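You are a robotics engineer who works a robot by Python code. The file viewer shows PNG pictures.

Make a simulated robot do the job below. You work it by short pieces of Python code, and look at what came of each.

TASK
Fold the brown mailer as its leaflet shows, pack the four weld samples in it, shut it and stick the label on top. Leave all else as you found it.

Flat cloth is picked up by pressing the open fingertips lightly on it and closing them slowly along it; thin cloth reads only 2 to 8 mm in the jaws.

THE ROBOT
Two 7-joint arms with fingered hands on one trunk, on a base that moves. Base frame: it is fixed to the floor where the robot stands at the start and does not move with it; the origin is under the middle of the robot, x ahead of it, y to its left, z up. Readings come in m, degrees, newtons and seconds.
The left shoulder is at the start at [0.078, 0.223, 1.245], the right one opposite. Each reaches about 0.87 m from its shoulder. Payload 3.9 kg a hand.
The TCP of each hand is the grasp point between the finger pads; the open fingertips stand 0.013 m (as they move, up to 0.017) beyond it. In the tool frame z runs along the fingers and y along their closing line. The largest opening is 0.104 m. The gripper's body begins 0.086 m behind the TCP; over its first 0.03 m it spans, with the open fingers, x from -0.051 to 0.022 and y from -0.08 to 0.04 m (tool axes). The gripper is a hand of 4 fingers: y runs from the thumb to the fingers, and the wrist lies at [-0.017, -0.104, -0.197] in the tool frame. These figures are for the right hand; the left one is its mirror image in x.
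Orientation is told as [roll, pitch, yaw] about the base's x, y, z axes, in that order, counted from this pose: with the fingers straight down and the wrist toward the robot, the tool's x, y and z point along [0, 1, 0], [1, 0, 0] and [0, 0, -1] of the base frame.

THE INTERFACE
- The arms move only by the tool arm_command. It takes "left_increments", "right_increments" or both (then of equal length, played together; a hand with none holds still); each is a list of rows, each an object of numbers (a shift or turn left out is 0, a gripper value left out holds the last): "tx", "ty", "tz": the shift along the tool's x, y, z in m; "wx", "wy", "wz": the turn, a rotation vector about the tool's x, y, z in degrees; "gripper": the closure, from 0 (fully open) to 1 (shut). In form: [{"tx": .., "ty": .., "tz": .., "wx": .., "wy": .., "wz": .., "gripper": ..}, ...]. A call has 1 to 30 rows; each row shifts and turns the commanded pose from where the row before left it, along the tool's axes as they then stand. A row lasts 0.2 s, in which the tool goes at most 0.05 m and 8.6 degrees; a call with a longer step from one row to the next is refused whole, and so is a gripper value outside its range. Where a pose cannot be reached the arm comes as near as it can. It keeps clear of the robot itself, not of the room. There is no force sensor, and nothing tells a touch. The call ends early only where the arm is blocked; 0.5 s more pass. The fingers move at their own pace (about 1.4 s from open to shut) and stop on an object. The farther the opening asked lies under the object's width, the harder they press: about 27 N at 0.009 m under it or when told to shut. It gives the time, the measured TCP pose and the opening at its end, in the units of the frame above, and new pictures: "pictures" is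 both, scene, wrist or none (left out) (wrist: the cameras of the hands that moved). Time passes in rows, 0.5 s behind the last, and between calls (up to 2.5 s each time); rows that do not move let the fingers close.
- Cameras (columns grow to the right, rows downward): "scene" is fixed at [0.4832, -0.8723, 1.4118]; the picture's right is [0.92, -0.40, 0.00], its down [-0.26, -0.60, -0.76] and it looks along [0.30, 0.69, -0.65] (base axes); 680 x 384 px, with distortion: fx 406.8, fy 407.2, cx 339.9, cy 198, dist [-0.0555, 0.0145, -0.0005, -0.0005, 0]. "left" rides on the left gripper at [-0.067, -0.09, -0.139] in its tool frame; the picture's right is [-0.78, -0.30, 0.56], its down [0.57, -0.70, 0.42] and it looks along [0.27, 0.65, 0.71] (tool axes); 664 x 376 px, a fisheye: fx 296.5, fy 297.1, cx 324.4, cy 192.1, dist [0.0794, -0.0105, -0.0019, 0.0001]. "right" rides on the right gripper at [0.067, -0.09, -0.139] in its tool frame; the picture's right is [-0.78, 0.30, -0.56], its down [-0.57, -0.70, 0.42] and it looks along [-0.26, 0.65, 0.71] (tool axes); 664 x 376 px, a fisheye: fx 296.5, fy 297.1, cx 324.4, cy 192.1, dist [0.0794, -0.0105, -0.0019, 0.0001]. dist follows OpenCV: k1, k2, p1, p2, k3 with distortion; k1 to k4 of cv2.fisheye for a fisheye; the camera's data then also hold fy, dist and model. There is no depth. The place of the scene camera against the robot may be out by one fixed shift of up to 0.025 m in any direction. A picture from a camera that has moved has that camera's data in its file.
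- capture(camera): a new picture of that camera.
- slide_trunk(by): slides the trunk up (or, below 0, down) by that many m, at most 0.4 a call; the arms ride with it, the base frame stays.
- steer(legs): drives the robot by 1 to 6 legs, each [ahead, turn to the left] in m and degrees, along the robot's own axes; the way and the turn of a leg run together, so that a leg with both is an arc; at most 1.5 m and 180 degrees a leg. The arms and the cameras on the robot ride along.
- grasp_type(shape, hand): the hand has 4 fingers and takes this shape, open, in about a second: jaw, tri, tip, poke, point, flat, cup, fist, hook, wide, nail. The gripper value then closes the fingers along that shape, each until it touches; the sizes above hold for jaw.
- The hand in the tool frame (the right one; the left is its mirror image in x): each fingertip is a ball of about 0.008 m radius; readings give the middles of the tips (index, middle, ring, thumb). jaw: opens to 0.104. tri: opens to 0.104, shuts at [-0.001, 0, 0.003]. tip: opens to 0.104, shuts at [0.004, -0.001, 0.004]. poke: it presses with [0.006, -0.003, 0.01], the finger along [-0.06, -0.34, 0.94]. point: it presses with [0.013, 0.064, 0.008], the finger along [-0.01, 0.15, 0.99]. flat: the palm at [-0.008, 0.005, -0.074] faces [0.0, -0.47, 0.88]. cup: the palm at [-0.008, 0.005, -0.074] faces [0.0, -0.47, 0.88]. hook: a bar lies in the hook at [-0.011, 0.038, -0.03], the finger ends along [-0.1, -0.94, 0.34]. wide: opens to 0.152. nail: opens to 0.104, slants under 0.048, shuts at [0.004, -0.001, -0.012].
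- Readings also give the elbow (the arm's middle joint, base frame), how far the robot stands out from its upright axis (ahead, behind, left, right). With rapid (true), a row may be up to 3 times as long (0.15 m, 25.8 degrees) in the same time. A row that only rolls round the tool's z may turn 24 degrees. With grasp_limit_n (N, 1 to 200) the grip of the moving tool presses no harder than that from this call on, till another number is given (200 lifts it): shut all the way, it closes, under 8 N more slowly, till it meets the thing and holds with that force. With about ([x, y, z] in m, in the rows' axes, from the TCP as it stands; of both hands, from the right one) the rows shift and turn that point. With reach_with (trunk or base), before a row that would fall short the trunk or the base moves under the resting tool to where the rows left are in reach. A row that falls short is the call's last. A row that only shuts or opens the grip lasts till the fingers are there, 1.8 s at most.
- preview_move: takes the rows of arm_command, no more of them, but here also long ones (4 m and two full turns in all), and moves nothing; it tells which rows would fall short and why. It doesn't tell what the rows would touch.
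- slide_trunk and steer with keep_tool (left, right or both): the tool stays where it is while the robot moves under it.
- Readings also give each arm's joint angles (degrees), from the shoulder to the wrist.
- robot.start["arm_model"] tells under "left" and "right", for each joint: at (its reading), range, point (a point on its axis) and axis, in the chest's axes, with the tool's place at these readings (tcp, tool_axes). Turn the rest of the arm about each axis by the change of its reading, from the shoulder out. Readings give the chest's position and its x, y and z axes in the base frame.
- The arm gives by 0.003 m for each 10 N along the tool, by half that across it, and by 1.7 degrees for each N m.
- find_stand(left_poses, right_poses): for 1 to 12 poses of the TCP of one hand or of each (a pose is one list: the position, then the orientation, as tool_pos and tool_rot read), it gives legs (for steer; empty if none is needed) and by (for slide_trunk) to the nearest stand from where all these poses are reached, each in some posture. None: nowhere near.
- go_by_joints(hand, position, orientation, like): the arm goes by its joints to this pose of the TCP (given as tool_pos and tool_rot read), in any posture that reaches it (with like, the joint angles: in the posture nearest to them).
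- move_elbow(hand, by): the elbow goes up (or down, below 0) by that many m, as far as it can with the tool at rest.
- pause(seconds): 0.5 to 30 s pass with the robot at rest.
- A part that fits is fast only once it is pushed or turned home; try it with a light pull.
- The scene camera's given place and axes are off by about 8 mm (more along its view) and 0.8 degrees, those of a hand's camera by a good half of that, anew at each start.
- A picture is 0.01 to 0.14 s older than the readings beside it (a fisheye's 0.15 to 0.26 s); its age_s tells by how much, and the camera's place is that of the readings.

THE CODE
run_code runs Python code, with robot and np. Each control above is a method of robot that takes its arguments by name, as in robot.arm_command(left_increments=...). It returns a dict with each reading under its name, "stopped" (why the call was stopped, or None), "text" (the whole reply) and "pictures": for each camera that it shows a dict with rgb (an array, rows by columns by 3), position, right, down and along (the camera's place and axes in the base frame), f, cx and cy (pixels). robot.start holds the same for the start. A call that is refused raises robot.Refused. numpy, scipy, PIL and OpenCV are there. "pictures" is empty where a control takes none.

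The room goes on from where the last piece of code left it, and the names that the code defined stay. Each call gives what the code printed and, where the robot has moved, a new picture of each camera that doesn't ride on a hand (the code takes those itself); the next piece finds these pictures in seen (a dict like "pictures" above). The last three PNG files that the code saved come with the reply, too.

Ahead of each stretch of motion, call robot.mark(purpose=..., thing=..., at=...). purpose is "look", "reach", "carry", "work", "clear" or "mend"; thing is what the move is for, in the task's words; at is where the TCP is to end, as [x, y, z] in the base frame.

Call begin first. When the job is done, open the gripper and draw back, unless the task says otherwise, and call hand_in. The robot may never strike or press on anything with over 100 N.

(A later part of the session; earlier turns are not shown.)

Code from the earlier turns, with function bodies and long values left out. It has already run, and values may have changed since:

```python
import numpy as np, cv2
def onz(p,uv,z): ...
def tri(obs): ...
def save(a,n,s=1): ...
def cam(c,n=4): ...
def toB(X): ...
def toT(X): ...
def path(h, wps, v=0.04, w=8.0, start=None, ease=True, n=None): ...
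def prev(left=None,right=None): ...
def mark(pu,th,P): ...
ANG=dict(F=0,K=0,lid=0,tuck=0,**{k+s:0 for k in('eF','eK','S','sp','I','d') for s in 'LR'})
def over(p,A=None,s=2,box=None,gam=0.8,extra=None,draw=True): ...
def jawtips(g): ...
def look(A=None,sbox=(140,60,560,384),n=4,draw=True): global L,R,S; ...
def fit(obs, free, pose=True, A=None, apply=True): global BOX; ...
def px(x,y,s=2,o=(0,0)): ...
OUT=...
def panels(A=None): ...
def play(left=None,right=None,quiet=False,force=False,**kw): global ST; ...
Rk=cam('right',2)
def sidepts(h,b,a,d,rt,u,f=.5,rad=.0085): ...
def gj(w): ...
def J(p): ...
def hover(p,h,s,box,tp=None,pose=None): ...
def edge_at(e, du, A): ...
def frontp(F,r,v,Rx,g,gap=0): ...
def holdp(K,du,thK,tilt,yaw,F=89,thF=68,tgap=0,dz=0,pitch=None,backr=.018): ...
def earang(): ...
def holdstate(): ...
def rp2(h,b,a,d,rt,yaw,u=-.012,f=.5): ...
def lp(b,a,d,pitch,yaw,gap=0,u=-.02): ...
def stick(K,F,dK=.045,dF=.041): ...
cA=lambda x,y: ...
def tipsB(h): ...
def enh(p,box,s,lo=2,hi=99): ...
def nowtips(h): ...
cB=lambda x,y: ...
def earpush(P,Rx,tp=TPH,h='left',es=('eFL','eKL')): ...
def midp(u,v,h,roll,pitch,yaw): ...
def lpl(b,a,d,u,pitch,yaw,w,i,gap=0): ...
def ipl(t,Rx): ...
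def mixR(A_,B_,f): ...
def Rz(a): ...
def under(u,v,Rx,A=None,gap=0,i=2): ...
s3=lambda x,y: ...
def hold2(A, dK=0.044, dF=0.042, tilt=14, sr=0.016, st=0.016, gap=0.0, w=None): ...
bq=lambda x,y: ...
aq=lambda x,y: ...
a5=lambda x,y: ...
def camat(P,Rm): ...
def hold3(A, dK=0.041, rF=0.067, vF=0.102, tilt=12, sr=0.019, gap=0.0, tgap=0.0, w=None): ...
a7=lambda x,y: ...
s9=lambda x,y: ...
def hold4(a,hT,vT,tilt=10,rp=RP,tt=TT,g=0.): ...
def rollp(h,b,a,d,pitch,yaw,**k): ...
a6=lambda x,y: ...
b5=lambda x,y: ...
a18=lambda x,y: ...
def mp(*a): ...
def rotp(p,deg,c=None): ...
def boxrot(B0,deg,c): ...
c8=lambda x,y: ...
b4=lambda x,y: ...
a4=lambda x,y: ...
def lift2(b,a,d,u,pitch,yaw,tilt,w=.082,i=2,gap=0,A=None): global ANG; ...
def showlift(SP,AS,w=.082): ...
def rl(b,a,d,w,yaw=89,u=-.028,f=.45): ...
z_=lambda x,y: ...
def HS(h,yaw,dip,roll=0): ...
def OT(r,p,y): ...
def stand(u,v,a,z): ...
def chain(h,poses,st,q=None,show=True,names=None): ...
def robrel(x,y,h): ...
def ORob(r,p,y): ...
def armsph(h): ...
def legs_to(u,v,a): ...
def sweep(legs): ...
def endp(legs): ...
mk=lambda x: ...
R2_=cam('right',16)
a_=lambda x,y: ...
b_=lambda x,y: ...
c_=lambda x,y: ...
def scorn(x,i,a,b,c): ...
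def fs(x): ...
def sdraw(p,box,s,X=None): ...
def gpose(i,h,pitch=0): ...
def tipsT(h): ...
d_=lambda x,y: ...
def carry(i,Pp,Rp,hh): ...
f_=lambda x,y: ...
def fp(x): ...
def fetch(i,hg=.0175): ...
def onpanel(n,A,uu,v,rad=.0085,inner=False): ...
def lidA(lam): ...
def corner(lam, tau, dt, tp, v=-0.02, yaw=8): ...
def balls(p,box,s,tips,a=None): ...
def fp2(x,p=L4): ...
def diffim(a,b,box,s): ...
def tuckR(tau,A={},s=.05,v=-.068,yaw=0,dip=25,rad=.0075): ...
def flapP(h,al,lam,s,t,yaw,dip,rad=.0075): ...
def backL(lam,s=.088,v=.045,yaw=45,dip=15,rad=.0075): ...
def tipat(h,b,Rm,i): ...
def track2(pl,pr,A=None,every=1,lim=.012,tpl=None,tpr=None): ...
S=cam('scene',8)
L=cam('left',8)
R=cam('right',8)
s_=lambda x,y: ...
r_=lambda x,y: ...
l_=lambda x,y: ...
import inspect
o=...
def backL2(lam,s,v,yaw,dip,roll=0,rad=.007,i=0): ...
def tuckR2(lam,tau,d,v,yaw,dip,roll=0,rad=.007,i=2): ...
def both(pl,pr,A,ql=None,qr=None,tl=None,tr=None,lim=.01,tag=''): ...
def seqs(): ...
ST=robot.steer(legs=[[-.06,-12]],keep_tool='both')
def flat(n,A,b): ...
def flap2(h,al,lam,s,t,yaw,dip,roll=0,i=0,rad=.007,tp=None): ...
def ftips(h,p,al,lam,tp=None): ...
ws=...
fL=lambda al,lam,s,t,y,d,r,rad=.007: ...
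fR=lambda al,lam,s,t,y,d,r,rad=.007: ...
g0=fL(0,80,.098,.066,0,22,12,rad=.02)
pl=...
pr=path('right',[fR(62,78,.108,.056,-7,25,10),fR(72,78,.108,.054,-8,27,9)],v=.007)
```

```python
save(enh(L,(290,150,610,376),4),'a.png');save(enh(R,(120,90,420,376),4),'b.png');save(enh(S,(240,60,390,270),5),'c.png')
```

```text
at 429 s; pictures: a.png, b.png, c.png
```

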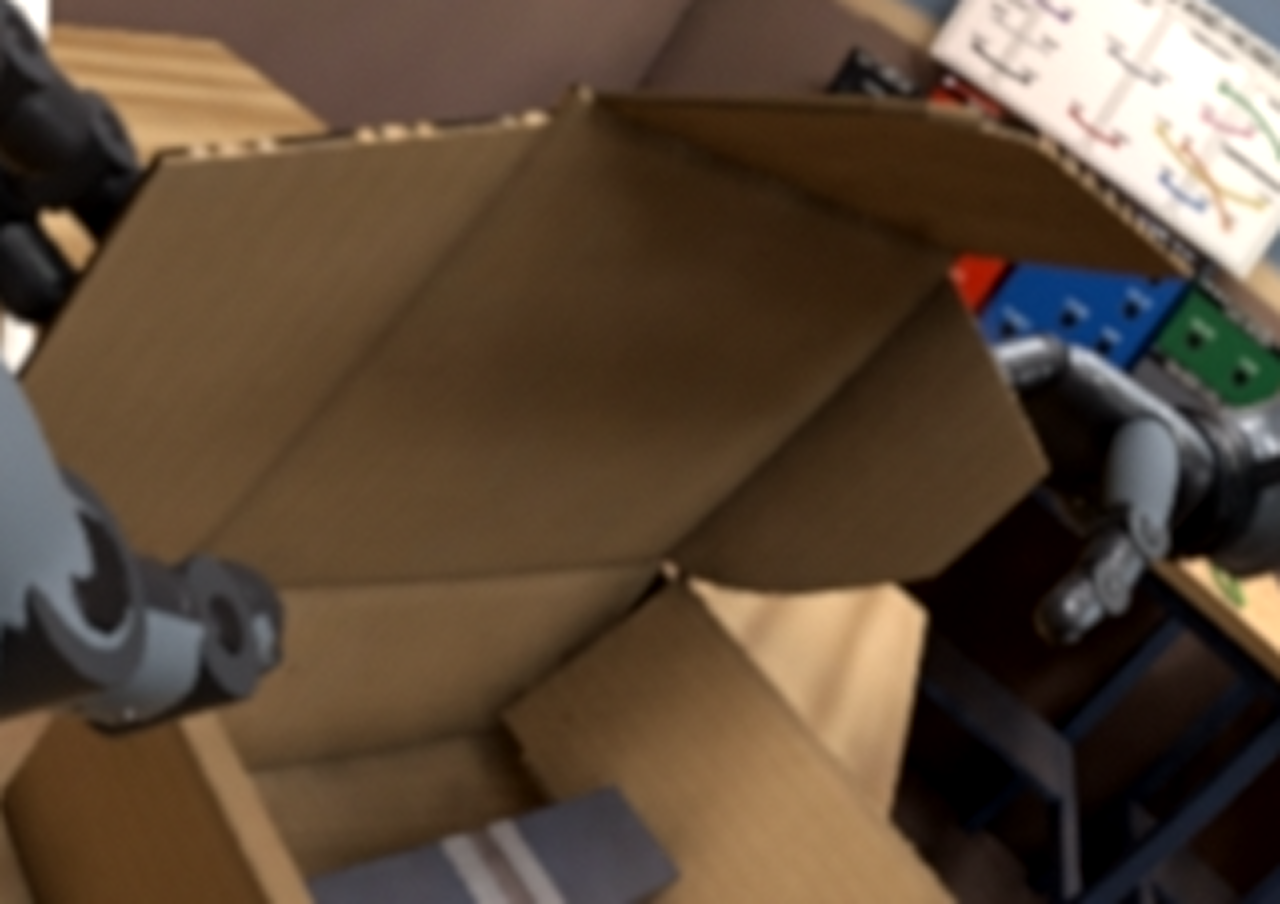

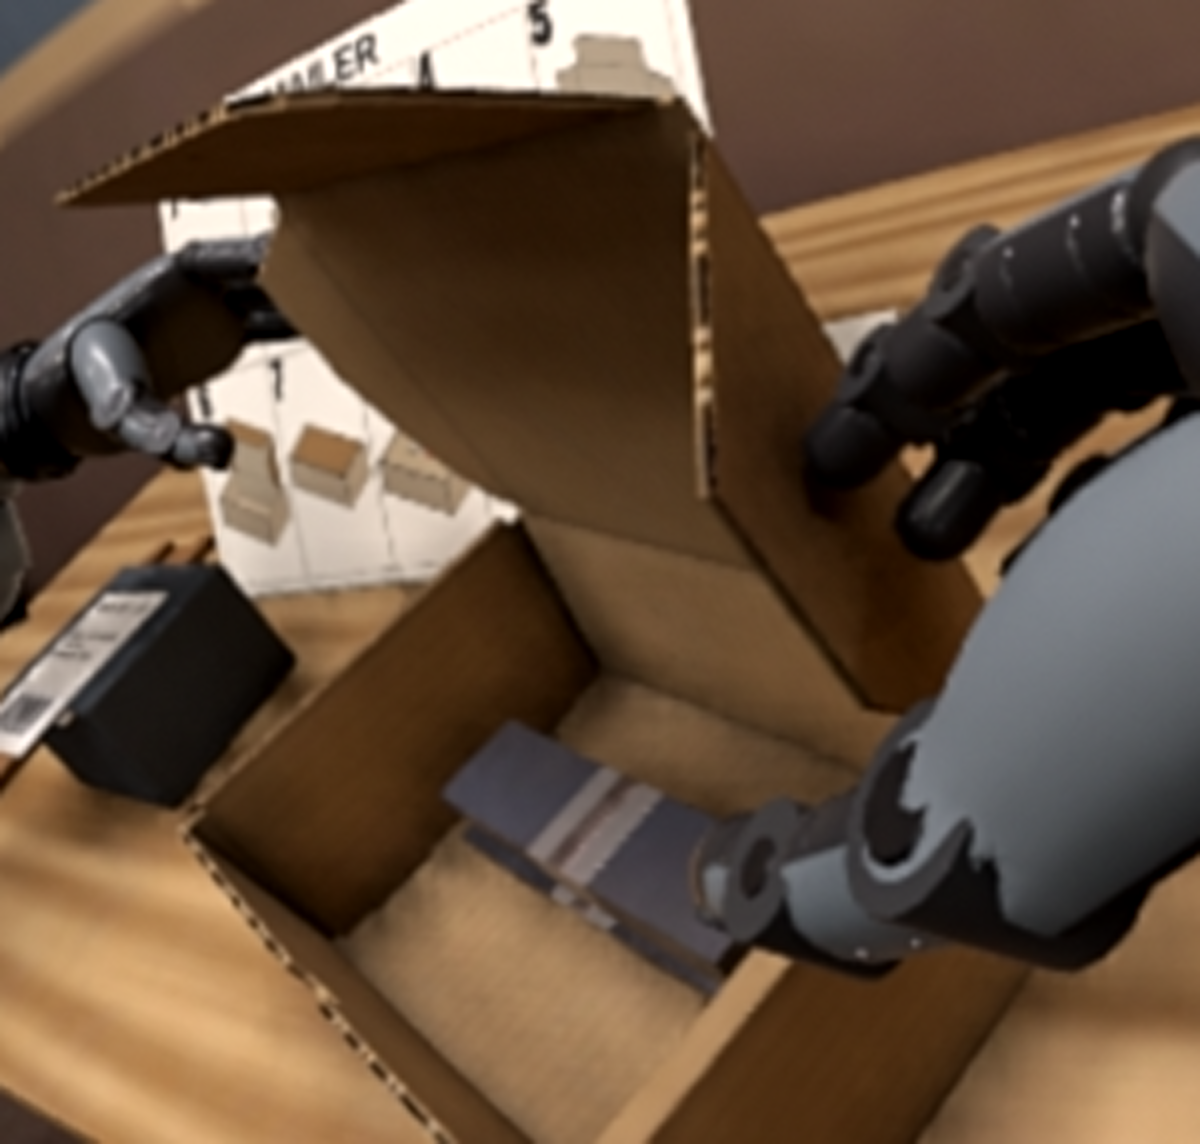

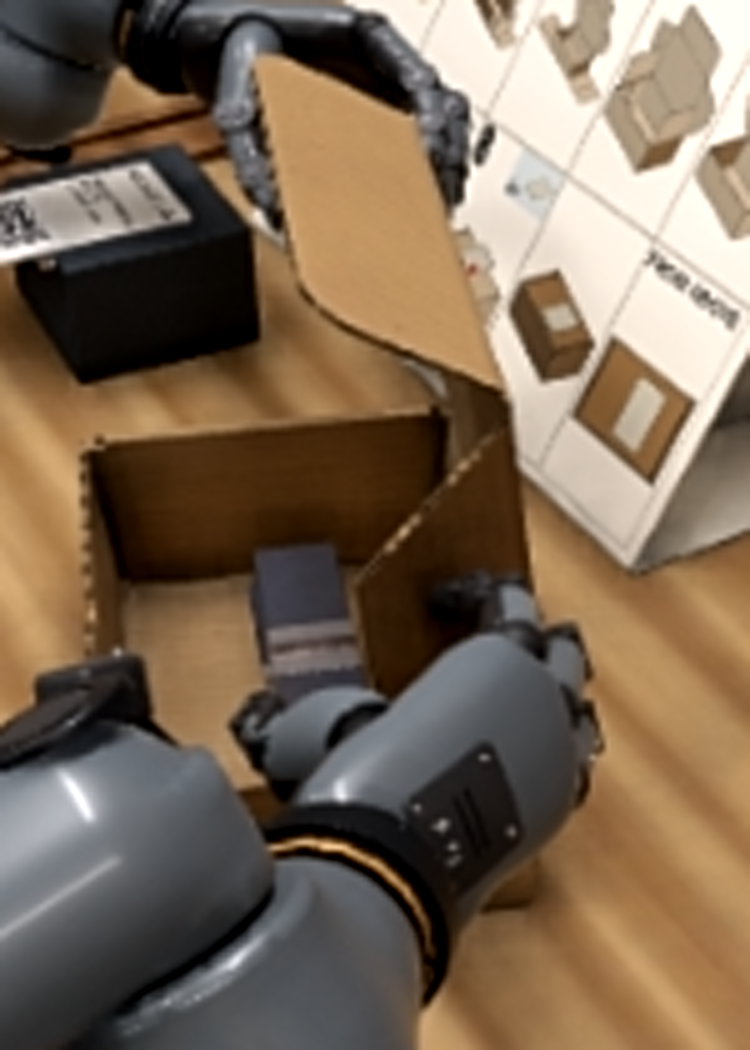

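```python
oa,ob,oc=(290,150),(120,90),(240,60)
obs=[(L,px(158,155,4,oa),'dL',.282,.186),(L,px(580,90,4,oa),'lid',.316,.112),(L,px(1047,470,4,oa),'dR',.282,-.186),(L,px(940,577,4,oa),'dR',.228,-.186),(L,px(668,567,4,oa),'lid',.162,-.112),(L,px(948,275,4,oa),'dR',.308,-.112),
(R,px(55,202,4,ob),'tuck',.388,.098),(R,px(680,100,4,ob),'lid',.316,-.112),(R,px(706,495,4,ob),'dR',.282,-.186),(R,px(868,703,4,ob),'dR',.228,-.186),(R,px(182,828,4,ob),'F',-.162,.119),(R,px(332,938,4,ob),'floor',-.0785,.115,.003),(R,px(600,670,4,ob),'floor',.0785,.115,.003),(R,px(260,278,4,ob),'dL',.282,.186),
(S,px(82,450,5,oc),'F',-.162,.119),(S,px(124,582,5,oc),'floor',-.0785,.115,.003),(S,px(530,903,5,oc),'SR',.081,-.1235,0),(S,px(357,585,5,oc),'dR',.282,-.186),(S,px(503,390,5,oc),'lid',.316,-.112,0),(S,px(415,115,5,oc),'lid',.316,.112,0)]
ANG['dR']=60
fit(obs,['lid','tuck','dR','dL','K','F'])
print(180-ANG['K']-ANG['lid'],flat('dR',{},tipsB('right')[0]),flat('dL',{},tipsB('left')[0]))
save(over(L,None,4,(290,150,610,376)),'a.png');save(over(R,None,4,(120,90,420,376)),'b.png')
print(OUT['IR'],OUT['spR'],OUT['SR'],OUT['dR'])
```

```text
box [ -0.0524   0.2086 -21.8018] {'lid': 3.6, 'tuck': 56.0, 'dR': 55.0, 'dL': -0.3, 'K': 90.8, 'F': 87.0} res [-2.2  0.7 -1.4 -0.1  0.7 -0.  -0.5  0.5 -2.7  1.8 -0.9  0.3  0.2 -0.  -0.2 -0.1  1.6  0.2 -0.3  5.  -1.   0.   0.9  4.   1.5  0.6 -0.6  0.7  0.9 -1.7 -0.3
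  0.4  2.4 -0.2  0.6 -0.4  3.1  1.3  0.6 -1.1]
85.62303071483038 [ 0.2608 -0.1569 -0.0075] [ 0.2625  0.1757 -0.0095]
[(-0.077, -0.213), (0.077, -0.213), (0.074, -0.293), (-0.074, -0.293)] [(-0.077, -0.206), (0.077, -0.206), (0.077, -0.213), (-0.077, -0.213)] [(-0.081, -0.1235), (0.081, -0.1235), (0.081, -0.206), (-0.081, -0.206)] [(0.163, -0.112), (0.17, -0.137), (0.19, -0.161), (0.228, -0.186), (0.282, -0.186), (0.308, -0.112)]
at 429 s; pictures: a.png, b.png
```

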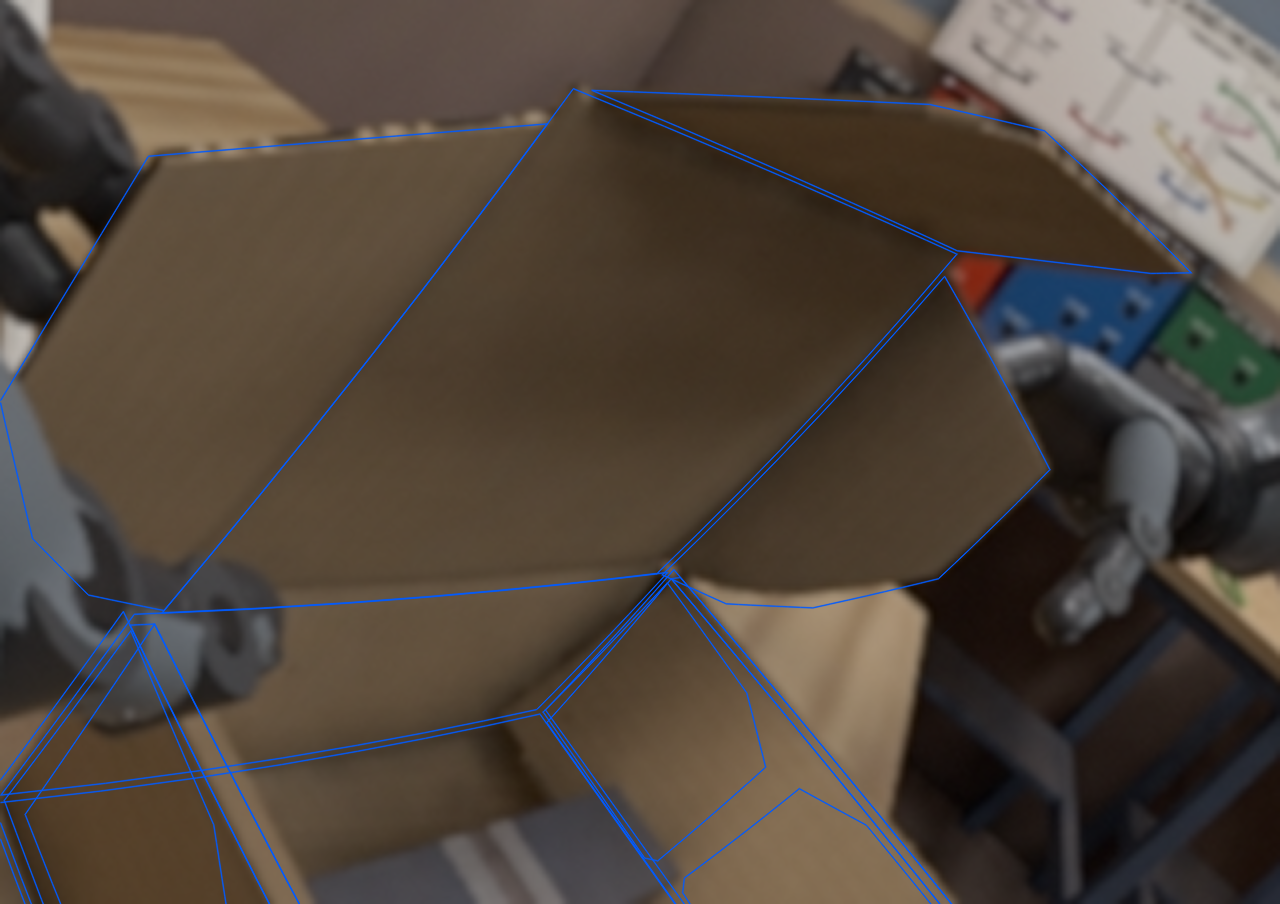

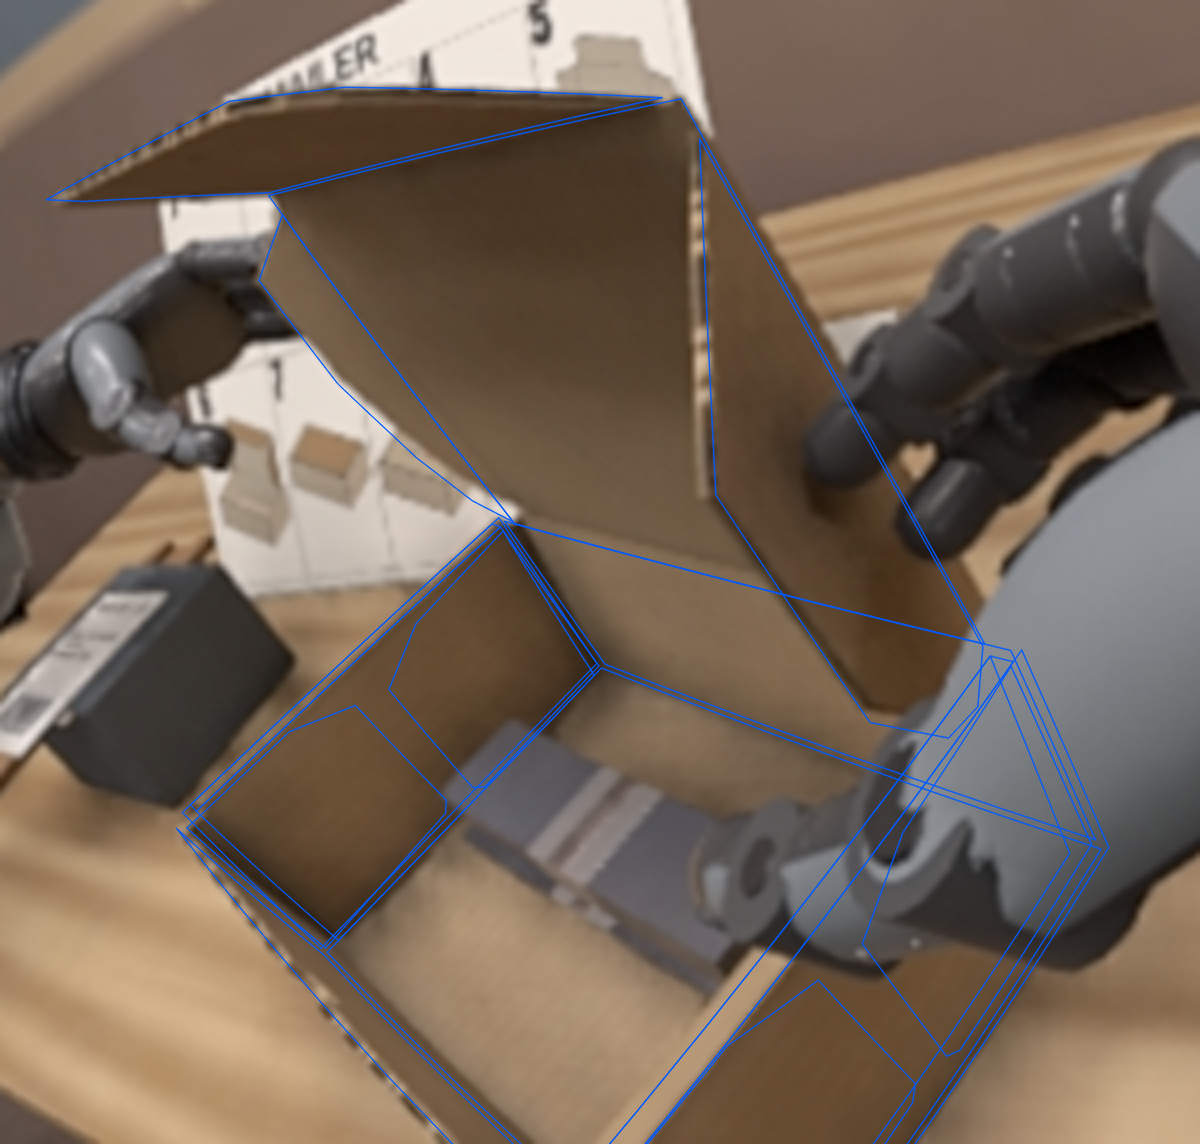

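```python
ob2=[(L,px(503,715,4,oa),'IR',.074,-.293,.003)]
fit(ob2,['IR'],pose=False,apply=False)
fit(ob2,['IR','spR'],pose=False,apply=False)
def camsin(x,d=0):
    if isinstance(x,dict) and 'rgb' in x: return [x]
    if d<3 and isinstance(x,dict): return sum([camsin(v,d+1) for v in x.values()],[])
    if d<3 and isinstance(x,(list,tuple)) and len(x)<60: return sum([camsin(v,d+1) for v in x],[])
    return []
seenid=set()
for k,v in list(globals().items()):
    for c_ in camsin(v):
        if id(c_) not in seenid: seenid.add(id(c_));print(k,c_['rgb'].shape,np.round(toT(c_['position']),3),{a:b for a,b in c_.items() if a in('t','time','age_s')})
```

```text
box [ -0.0524   0.2086 -21.8018] {'IR': 58.5} res [-0.8  0.9]
box [ -0.0524   0.2086 -21.8018] {'IR': 283.2, 'spR': -145.7} res [ 0. -0.]
seen (384, 680, 3) [-0.355 -0.403  0.632] {'age_s': 0.078}
S0 (384, 680, 3) [-0.348 -0.409  0.614] {'age_s': 0.089}
L0 (376, 664, 3) [-0.376  0.334  0.361] {'age_s': 0.23}
o (376, 664, 3) [-0.155  0.043  0.395] {'age_s': 0.171}
cams0 (384, 680, 3) [-0.355 -0.403  0.632] {'age_s': 0.089}
cams0 (376, 664, 3) [-0.466  0.091  0.314] {'age_s': 0.18}
obs (376, 664, 3) [-0.003  0.496  0.268] {'age_s': 0.219}
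obs (376, 664, 3) [-0.218 -0.031  0.282] {'age_s': 0.169}
obs (384, 680, 3) [-0.348 -0.409  0.614] {'age_s': 0.078}
Sc (384, 680, 3) [-0.348 -0.409  0.614] {'age_s': 0.089}
Lc (376, 664, 3) [-0.168  0.128  0.207] {'age_s': 0.233}
Rc_ (376, 664, 3) [-0.465  0.095  0.315] {'age_s': 0.18}
L1 (376, 664, 3) [-0.217  0.411  0.308] {'age_s': 0.237}
R1 (376, 664, 3) [-0.314 -0.302  0.338] {'age_s': 0.187}
S1 (384, 680, 3) [-0.348 -0.409  0.614] {'age_s': 0.096}
L1r (376, 664, 3) [-0.166 -0.114  0.361] {'age_s': 0.219}
R1r (376, 664, 3) [-0.219 -0.368  0.316] {'age_s': 0.169}
S1r (384, 680, 3) [-0.355 -0.403  0.632] {'age_s': 0.078}
obs2 (384, 680, 3) [-0.348 -0.409  0.614] {'age_s': 0.08}
obs2 (376, 664, 3) [-0.161  0.238  0.264] {'age_s': 0.221}
pc (376, 664, 3) [-0.218 -0.364  0.317] {'age_s': 0.169}
Rlow (376, 664, 3) [-0.443 -0.041  0.007] {'age_s': 0.189}
Slow (384, 680, 3) [-0.348 -0.409  0.614] {'age_s': 0.098}
La (376, 664, 3) [0.089 0.711 0.165] {'age_s': 0.227}
Sa (384, 680, 3) [-0.348 -0.409  0.614] {'age_s': 0.087}
p_ (376, 664, 3) [-0.2   -0.129  0.149] {'age_s': 0.176}
Rn (376, 664, 3) [-0.276 -0.319  0.082] {'age_s': 0.178}
Rk (376, 664, 3) [-0.195 -0.223  0.206] {'age_s': 0.186}
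L2 (376, 664, 3) [-0.214  0.676  0.308] {'age_s': 0.235}
R2_ (376, 664, 3) [-0.339 -0.032  0.339] {'age_s': 0.185}
L3 (376, 664, 3) [-0.114  0.704  0.188] {'age_s': 0.223}
L4 (376, 664, 3) [0.089 0.715 0.16 ] {'age_s': 0.217}
L5 (376, 664, 3) [0.091 0.711 0.153] {'age_s': 0.228}
Lb (376, 664, 3) [0.089 0.711 0.165] {'age_s': 0.223}
at 429 s; pictures: none, as the robot has not moved
```

```python
save(enh(R2_,(0,0,664,376),2),'a.png');save(enh(Rk,(0,0,664,376),2),'b.png');save(enh(o[0] if isinstance(o,tuple) else o,(300,220,560,376),5),'c.png')
```

```text
at 429 s; pictures: a.png, b.png, c.png
```

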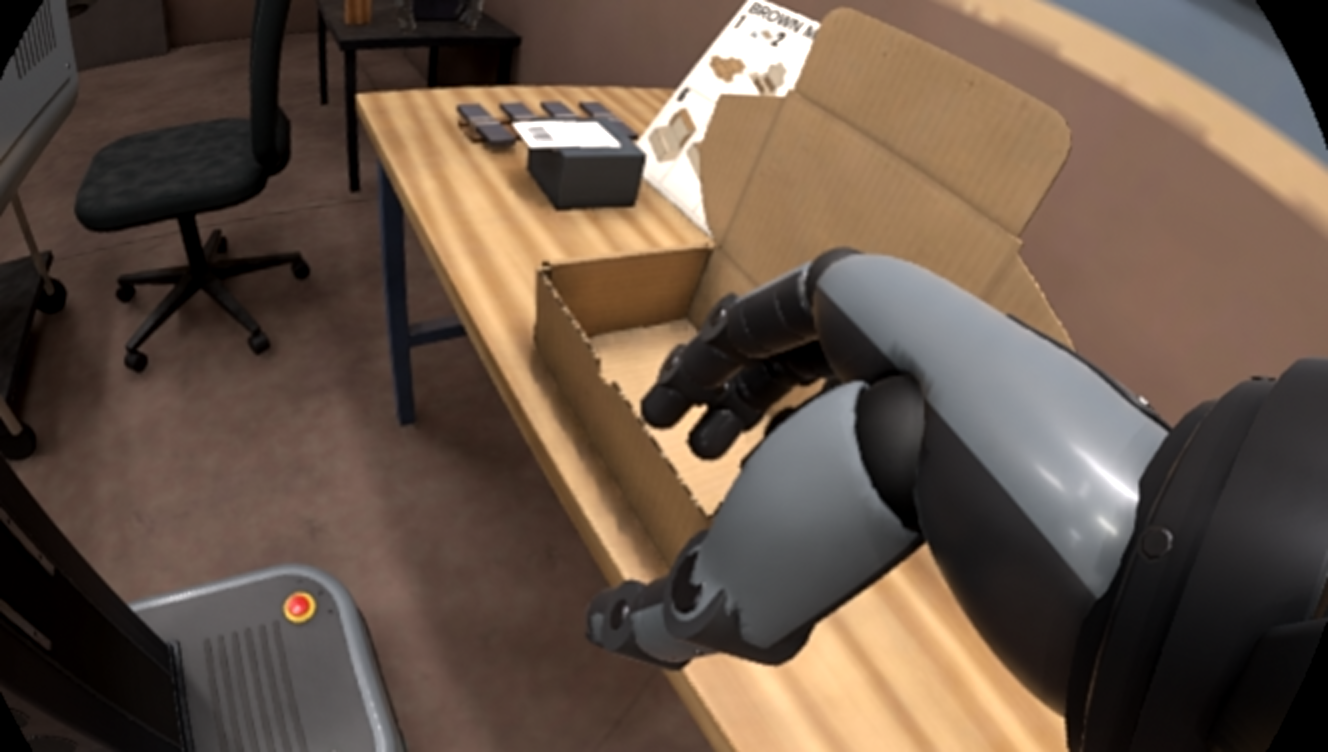

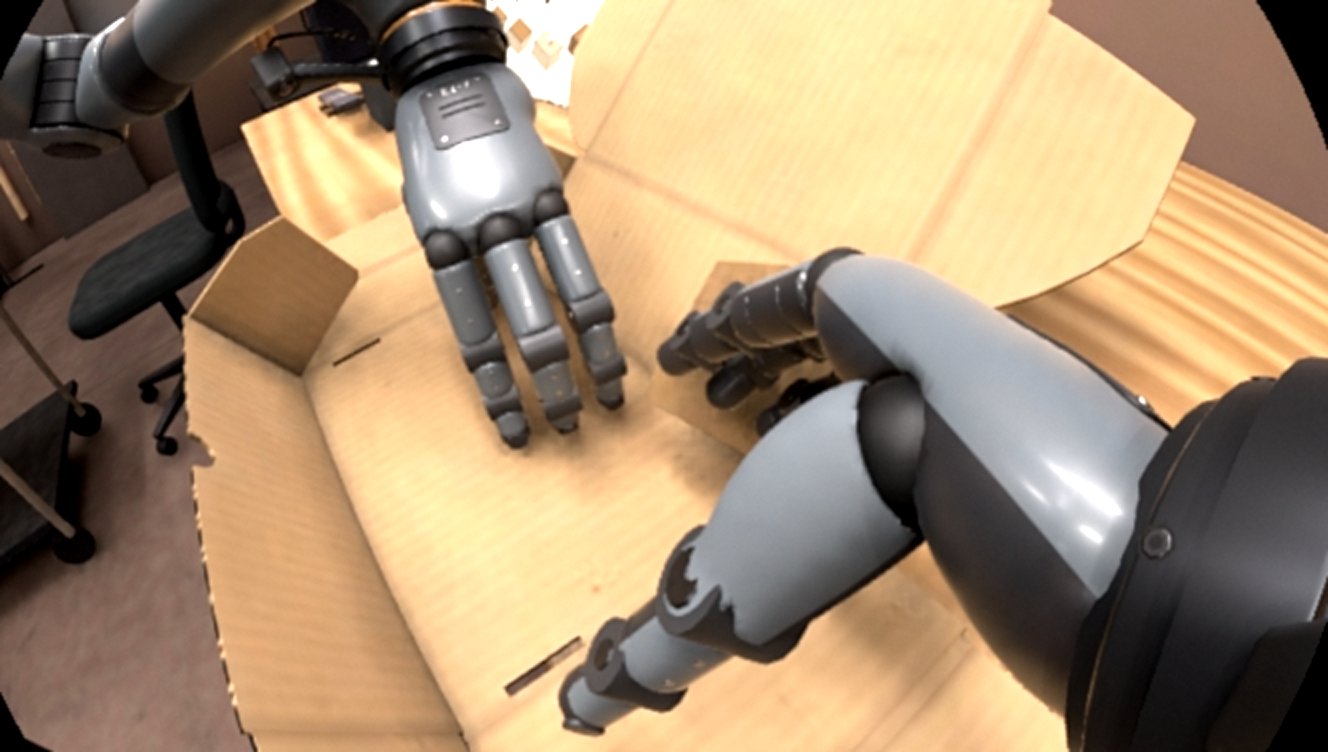

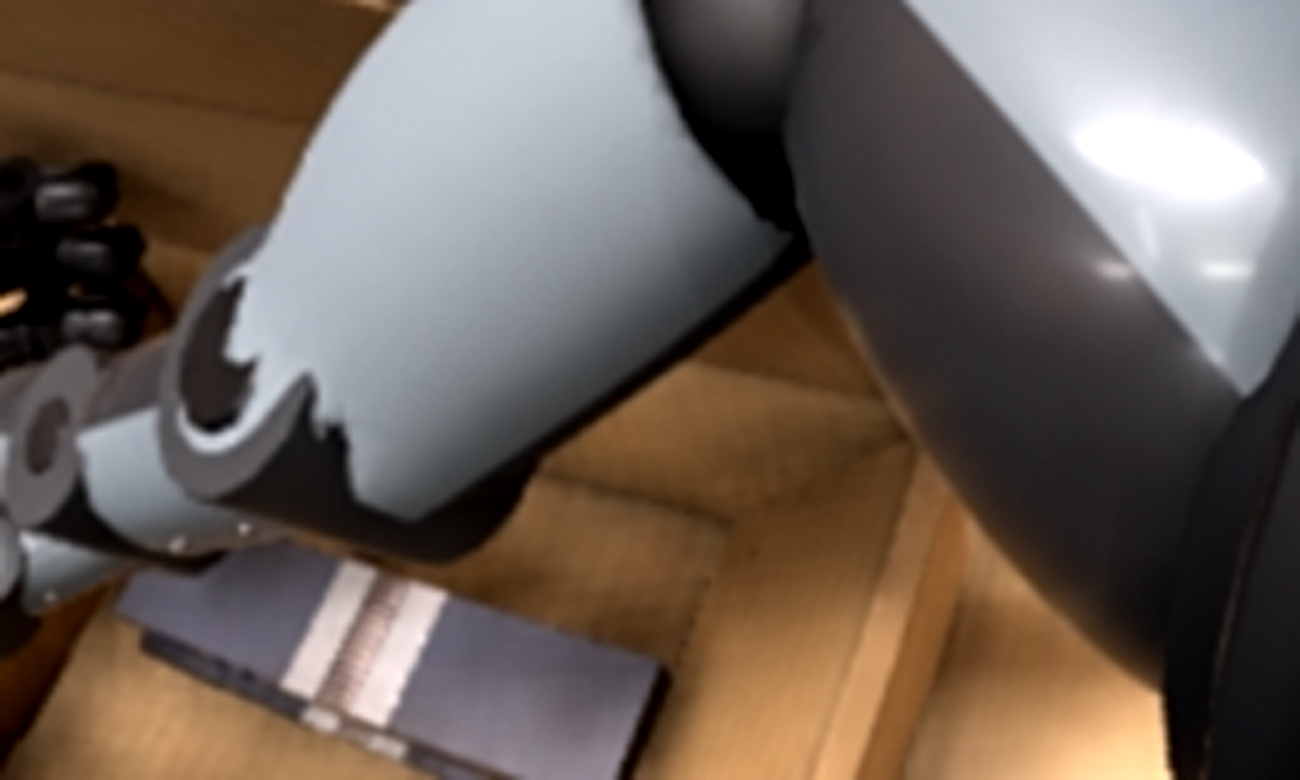

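```python
fs=[(k,v.__code__.co_filename) for k,v in globals().items() if inspect.isfunction(v) and v.__globals__ is globals()]
import re as _re
num=lambda s:int(_re.findall(r'\d+',s)[-1]) if _re.findall(r'\d+',s) else -1
print(sorted([(num(f),k) for k,f in fs])[-90:])
print(fs[-1])
```

```text
[(134, 'earang'), (137, 'holdstate'), (138, 'rp2'), (139, 'lp'), (142, 'stick'), (144, 'cA'), (148, 'tipsB'), (149, 'enh'), (151, 'nowtips'), (156, 'cB'), (158, 'earpush'), (158, 'midp'), (162, 'lpl'), (163, 'ipl'), (163, 'mixR'), (167, 'Rz'), (173, 'under'), (177, 's3'), (187, 'hold2'), (188, 'aq'), (188, 'bq'), (208, 'a5'), (209, 'camat'), (213, 'hold3'), (217, 'a7'), (217, 's9'), (218, 'hold4'), (222, 'rollp'), (223, 'a6'), (224, 'a18'), (224, 'b5'), (230, 'mp'), (234, 'rotp'), (236, 'boxrot'), (243, 'a4'), (243, 'b4'), (243, 'c8'), (244, 'lift2'), (245, 'showlift'), (248, 'rl'), (268, 'z_'), (270, 'HS'), (270, 'OT'), (270, 'chain'), (270, 'stand'), (273, 'ORob'), (273, 'robrel'), (281, 'armsph'), (281, 'legs_to'), (281, 'sweep'), (282, 'endp'), (282, 'mk'), (285, 'a_'), (285, 'b_'), (285, 'fs'), (285, 'scorn'), (286, 'sdraw'), (287, 'gpose'), (287, 'tipsT'), (288, 'd_'), (288, 'fs2'), (288, 'use'), (296, 'carry'), (298, 'f_'), (301, 'fp'), (304, 'fetch'), (305, 'corner'), (305, 'lidA'), (305, 'onpanel'), (313, 'balls'), (313, 'fp2'), (319, 'diffim'), (325, 'backL'), (325, 'flapP'), (325, 'tipat'), (325, 'track2'), (325, 'tuckR'), (329, 'l_'), (329, 'r_'), (329, 's_'), (335, 'backL2'), (335, 'both'), (335, 'tuckR2'), (337, 'seqs'), (345, 'flat'), (349, 'flap2'), (349, 'ftips'), (354, 'fL'), (354, 'fR'), (358, 'camsin')]
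('camsin', 'code358')
at 429 s; pictures: none, as the robot has not moved
```

```python
import linecache
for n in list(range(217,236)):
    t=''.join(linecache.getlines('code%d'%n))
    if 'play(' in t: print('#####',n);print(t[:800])
L=cam('left',16);R=cam('right',16);S=cam('scene',16)
save(enh(L,(380,270,550,376),8),'a.png');save(enh(R,(150,200,400,376),5),'b.png');save(enh(S,(245,130,360,260),8),'c.png')
```

```text
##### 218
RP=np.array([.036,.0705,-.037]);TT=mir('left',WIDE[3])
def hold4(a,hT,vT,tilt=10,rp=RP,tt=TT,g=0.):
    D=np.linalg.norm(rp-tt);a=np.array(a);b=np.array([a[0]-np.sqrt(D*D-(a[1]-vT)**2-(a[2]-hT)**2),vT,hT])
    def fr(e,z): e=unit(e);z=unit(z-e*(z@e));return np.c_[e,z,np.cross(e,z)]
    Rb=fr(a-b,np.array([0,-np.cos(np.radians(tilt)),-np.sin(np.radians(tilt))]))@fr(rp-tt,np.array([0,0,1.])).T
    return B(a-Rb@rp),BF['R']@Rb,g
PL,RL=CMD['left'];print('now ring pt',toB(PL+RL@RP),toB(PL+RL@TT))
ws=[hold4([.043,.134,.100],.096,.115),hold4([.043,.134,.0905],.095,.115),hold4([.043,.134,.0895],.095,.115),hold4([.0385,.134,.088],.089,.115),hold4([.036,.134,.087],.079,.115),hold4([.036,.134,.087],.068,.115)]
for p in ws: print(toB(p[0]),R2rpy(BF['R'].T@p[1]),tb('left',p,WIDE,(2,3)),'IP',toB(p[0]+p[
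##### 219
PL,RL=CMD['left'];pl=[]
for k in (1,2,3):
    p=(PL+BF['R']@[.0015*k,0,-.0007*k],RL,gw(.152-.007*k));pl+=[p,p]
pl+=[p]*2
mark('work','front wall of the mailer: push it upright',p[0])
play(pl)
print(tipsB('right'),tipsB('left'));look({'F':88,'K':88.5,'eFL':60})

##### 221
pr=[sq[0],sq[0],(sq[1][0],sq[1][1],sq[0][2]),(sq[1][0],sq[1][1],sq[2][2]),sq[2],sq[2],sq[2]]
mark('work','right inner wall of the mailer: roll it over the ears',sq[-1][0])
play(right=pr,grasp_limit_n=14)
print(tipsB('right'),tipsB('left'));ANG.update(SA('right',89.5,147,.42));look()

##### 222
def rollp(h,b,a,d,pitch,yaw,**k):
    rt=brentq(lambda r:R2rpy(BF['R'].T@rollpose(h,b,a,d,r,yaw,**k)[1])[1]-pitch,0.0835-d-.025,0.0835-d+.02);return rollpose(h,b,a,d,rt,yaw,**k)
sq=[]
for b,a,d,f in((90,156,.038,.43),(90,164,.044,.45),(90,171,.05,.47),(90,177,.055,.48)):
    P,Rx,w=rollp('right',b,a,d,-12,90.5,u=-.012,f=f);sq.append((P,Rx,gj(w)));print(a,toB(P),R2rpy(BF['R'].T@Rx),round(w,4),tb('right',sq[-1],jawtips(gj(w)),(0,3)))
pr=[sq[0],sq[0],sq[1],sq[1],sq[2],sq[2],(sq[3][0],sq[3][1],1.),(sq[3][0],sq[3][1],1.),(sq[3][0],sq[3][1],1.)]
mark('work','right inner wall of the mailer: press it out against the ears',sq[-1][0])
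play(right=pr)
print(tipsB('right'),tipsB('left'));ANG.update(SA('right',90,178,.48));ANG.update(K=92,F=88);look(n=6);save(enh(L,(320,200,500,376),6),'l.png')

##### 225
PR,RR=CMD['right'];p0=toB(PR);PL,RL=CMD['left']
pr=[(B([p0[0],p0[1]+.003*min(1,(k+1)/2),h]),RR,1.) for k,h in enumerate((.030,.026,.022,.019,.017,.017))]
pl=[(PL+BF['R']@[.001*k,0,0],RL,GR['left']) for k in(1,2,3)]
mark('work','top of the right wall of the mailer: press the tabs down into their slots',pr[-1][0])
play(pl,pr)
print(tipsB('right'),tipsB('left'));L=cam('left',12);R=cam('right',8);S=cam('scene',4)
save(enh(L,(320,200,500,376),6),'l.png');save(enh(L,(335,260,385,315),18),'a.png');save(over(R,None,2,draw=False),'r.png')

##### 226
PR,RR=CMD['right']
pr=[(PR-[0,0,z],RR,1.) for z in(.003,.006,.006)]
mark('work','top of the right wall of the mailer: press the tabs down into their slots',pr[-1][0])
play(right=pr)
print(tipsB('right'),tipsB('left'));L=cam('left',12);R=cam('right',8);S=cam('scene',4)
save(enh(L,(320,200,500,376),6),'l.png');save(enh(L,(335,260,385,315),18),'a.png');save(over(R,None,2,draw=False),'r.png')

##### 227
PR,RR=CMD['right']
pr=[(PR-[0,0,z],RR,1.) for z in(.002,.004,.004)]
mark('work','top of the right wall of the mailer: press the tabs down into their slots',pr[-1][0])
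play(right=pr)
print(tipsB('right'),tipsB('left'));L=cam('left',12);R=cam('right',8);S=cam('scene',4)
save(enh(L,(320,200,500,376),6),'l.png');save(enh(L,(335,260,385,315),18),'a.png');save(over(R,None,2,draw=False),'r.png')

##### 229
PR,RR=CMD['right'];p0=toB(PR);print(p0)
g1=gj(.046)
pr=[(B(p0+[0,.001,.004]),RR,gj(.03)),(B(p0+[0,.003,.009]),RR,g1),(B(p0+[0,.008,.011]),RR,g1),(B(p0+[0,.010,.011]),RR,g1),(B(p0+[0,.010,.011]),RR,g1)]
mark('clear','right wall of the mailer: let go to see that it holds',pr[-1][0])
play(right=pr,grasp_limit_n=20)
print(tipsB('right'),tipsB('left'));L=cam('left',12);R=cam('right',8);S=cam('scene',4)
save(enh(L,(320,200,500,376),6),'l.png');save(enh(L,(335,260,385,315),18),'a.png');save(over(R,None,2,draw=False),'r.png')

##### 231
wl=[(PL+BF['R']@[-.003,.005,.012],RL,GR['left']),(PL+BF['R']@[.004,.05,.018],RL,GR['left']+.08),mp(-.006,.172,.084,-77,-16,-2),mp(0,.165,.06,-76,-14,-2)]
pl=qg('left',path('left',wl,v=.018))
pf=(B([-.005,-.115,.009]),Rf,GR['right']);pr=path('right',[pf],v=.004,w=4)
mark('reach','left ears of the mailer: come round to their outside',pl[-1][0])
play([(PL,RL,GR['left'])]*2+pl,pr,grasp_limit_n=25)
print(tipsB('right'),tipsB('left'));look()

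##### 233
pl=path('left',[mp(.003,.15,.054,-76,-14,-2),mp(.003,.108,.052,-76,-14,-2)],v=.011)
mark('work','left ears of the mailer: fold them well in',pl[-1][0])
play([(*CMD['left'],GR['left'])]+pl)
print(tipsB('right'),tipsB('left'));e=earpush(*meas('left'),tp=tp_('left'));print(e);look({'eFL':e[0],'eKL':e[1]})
at 429 s; pictures: a.png, b.png, c.png
```

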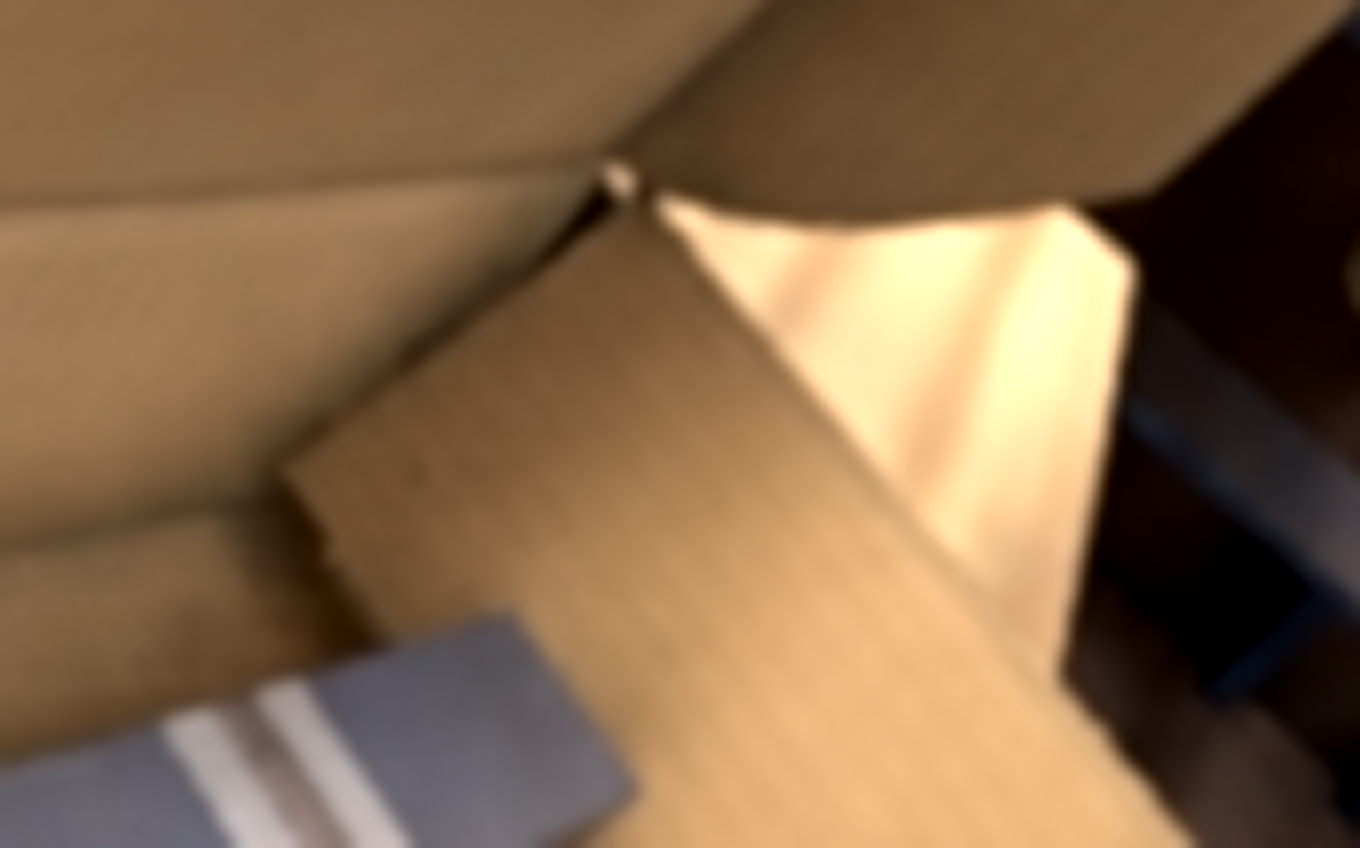

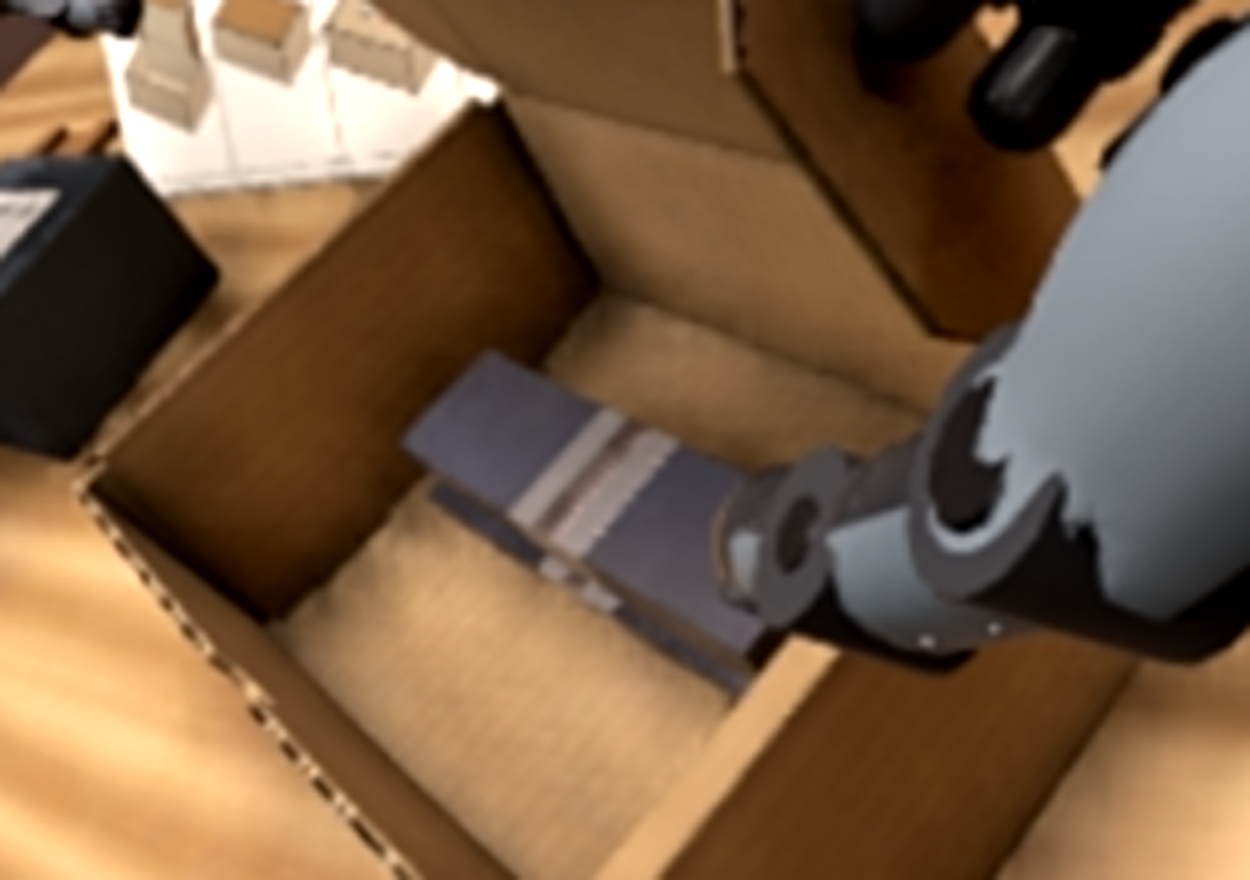

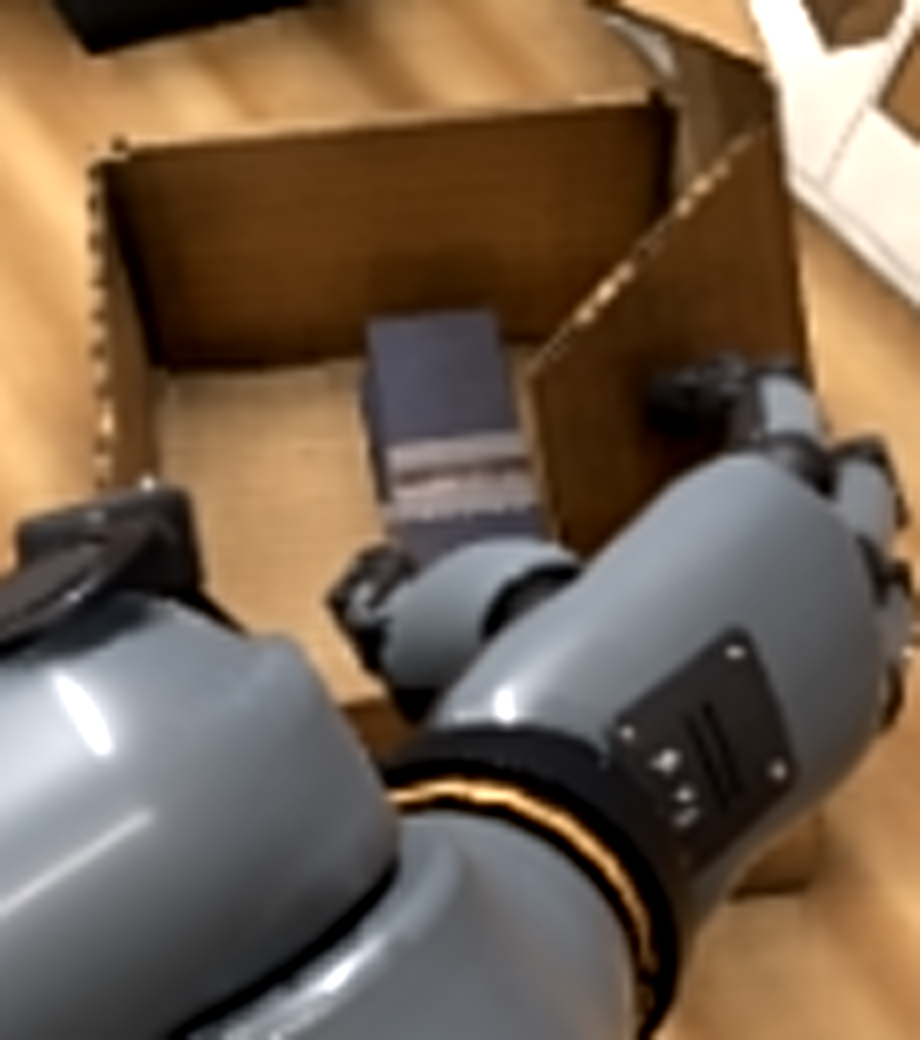

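```python
oa,ob,oc=(380,270),(150,200),(245,130)
print('stack top R',[np.round(toB(onz(R,px(*p,5,ob),.78+.041))[0],4).tolist() for p in((490,352),(405,443),(770,630))])
print('stack top L',[np.round(toB(onz(L,px(*p,8,oa),.78+.041))[0],4).tolist() for p in((510,610),(637,790))])
print('stack top S',[np.round(toB(onz(S,px(*p,8,oc),.78+.041))[0],4).tolist() for p in((368,320),(495,312))])
print('tri',toB(tri([(R,px(770,630,5,ob)),(L,px(637,790,8,oa))])[0] if isinstance(tri([(R,px(770,630,5,ob)),(L,px(637,790,8,oa))]),tuple) else tri([(R,px(770,630,5,ob)),(L,px(637,790,8,oa))])))
for hh in(.085,.088):
    print(hh,'top inner R',[np.round(toB(onz(R,px(*p,5,ob),.78+hh))[0],4).tolist() for p in((790,635),(605,878))],'outer',[np.round(toB(onz(R,px(*p,5,ob),.78+hh))[0],4).tolist() for p in((840,648),(660,878))])
    print('  L top',[np.round(toB(onz(L,px(*p,8,oa),.78+hh))[0],4).tolist() for p in((655,200),(1060,675),(1195,845))])
print('base R',[np.round(toB(onz(R,px(*p,5,ob),.78))[0],4).tolist() for p in((1140,665),(995,878))])
ANG.update(spR=75,IR=73)
fit([(L,px(283,468,8,oa),'IR',.074,-.293,0)],['IR'],pose=False)
print(toB(panels()['IR']))
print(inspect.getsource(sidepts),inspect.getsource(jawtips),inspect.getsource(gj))
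```

```text
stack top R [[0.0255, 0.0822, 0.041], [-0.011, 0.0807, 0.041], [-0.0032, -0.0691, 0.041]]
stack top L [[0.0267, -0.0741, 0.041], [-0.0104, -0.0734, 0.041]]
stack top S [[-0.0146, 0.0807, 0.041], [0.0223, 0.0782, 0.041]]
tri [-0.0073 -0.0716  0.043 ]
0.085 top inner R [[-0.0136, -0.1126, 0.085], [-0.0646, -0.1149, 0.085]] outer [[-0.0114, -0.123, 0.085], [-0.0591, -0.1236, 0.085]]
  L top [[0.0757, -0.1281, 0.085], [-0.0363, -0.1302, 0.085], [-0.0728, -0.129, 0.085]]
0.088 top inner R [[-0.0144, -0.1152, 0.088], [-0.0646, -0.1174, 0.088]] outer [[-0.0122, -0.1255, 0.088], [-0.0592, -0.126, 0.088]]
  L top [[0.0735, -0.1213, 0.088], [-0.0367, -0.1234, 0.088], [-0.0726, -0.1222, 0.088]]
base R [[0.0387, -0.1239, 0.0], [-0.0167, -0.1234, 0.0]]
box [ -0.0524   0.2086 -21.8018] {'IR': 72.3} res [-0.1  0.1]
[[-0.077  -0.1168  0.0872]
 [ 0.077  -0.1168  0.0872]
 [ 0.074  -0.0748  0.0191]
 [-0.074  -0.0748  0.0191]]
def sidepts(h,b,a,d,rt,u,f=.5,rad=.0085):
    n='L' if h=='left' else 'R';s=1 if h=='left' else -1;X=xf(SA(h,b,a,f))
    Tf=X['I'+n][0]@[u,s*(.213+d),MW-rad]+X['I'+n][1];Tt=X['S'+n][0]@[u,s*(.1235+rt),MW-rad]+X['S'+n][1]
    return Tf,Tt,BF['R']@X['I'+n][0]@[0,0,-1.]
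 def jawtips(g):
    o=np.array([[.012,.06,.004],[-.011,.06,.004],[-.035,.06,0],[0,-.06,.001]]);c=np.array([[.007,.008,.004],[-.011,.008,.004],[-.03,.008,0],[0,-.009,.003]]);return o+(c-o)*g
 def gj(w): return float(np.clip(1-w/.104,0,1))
at 429 s; pictures: none, as the robot has not moved
```

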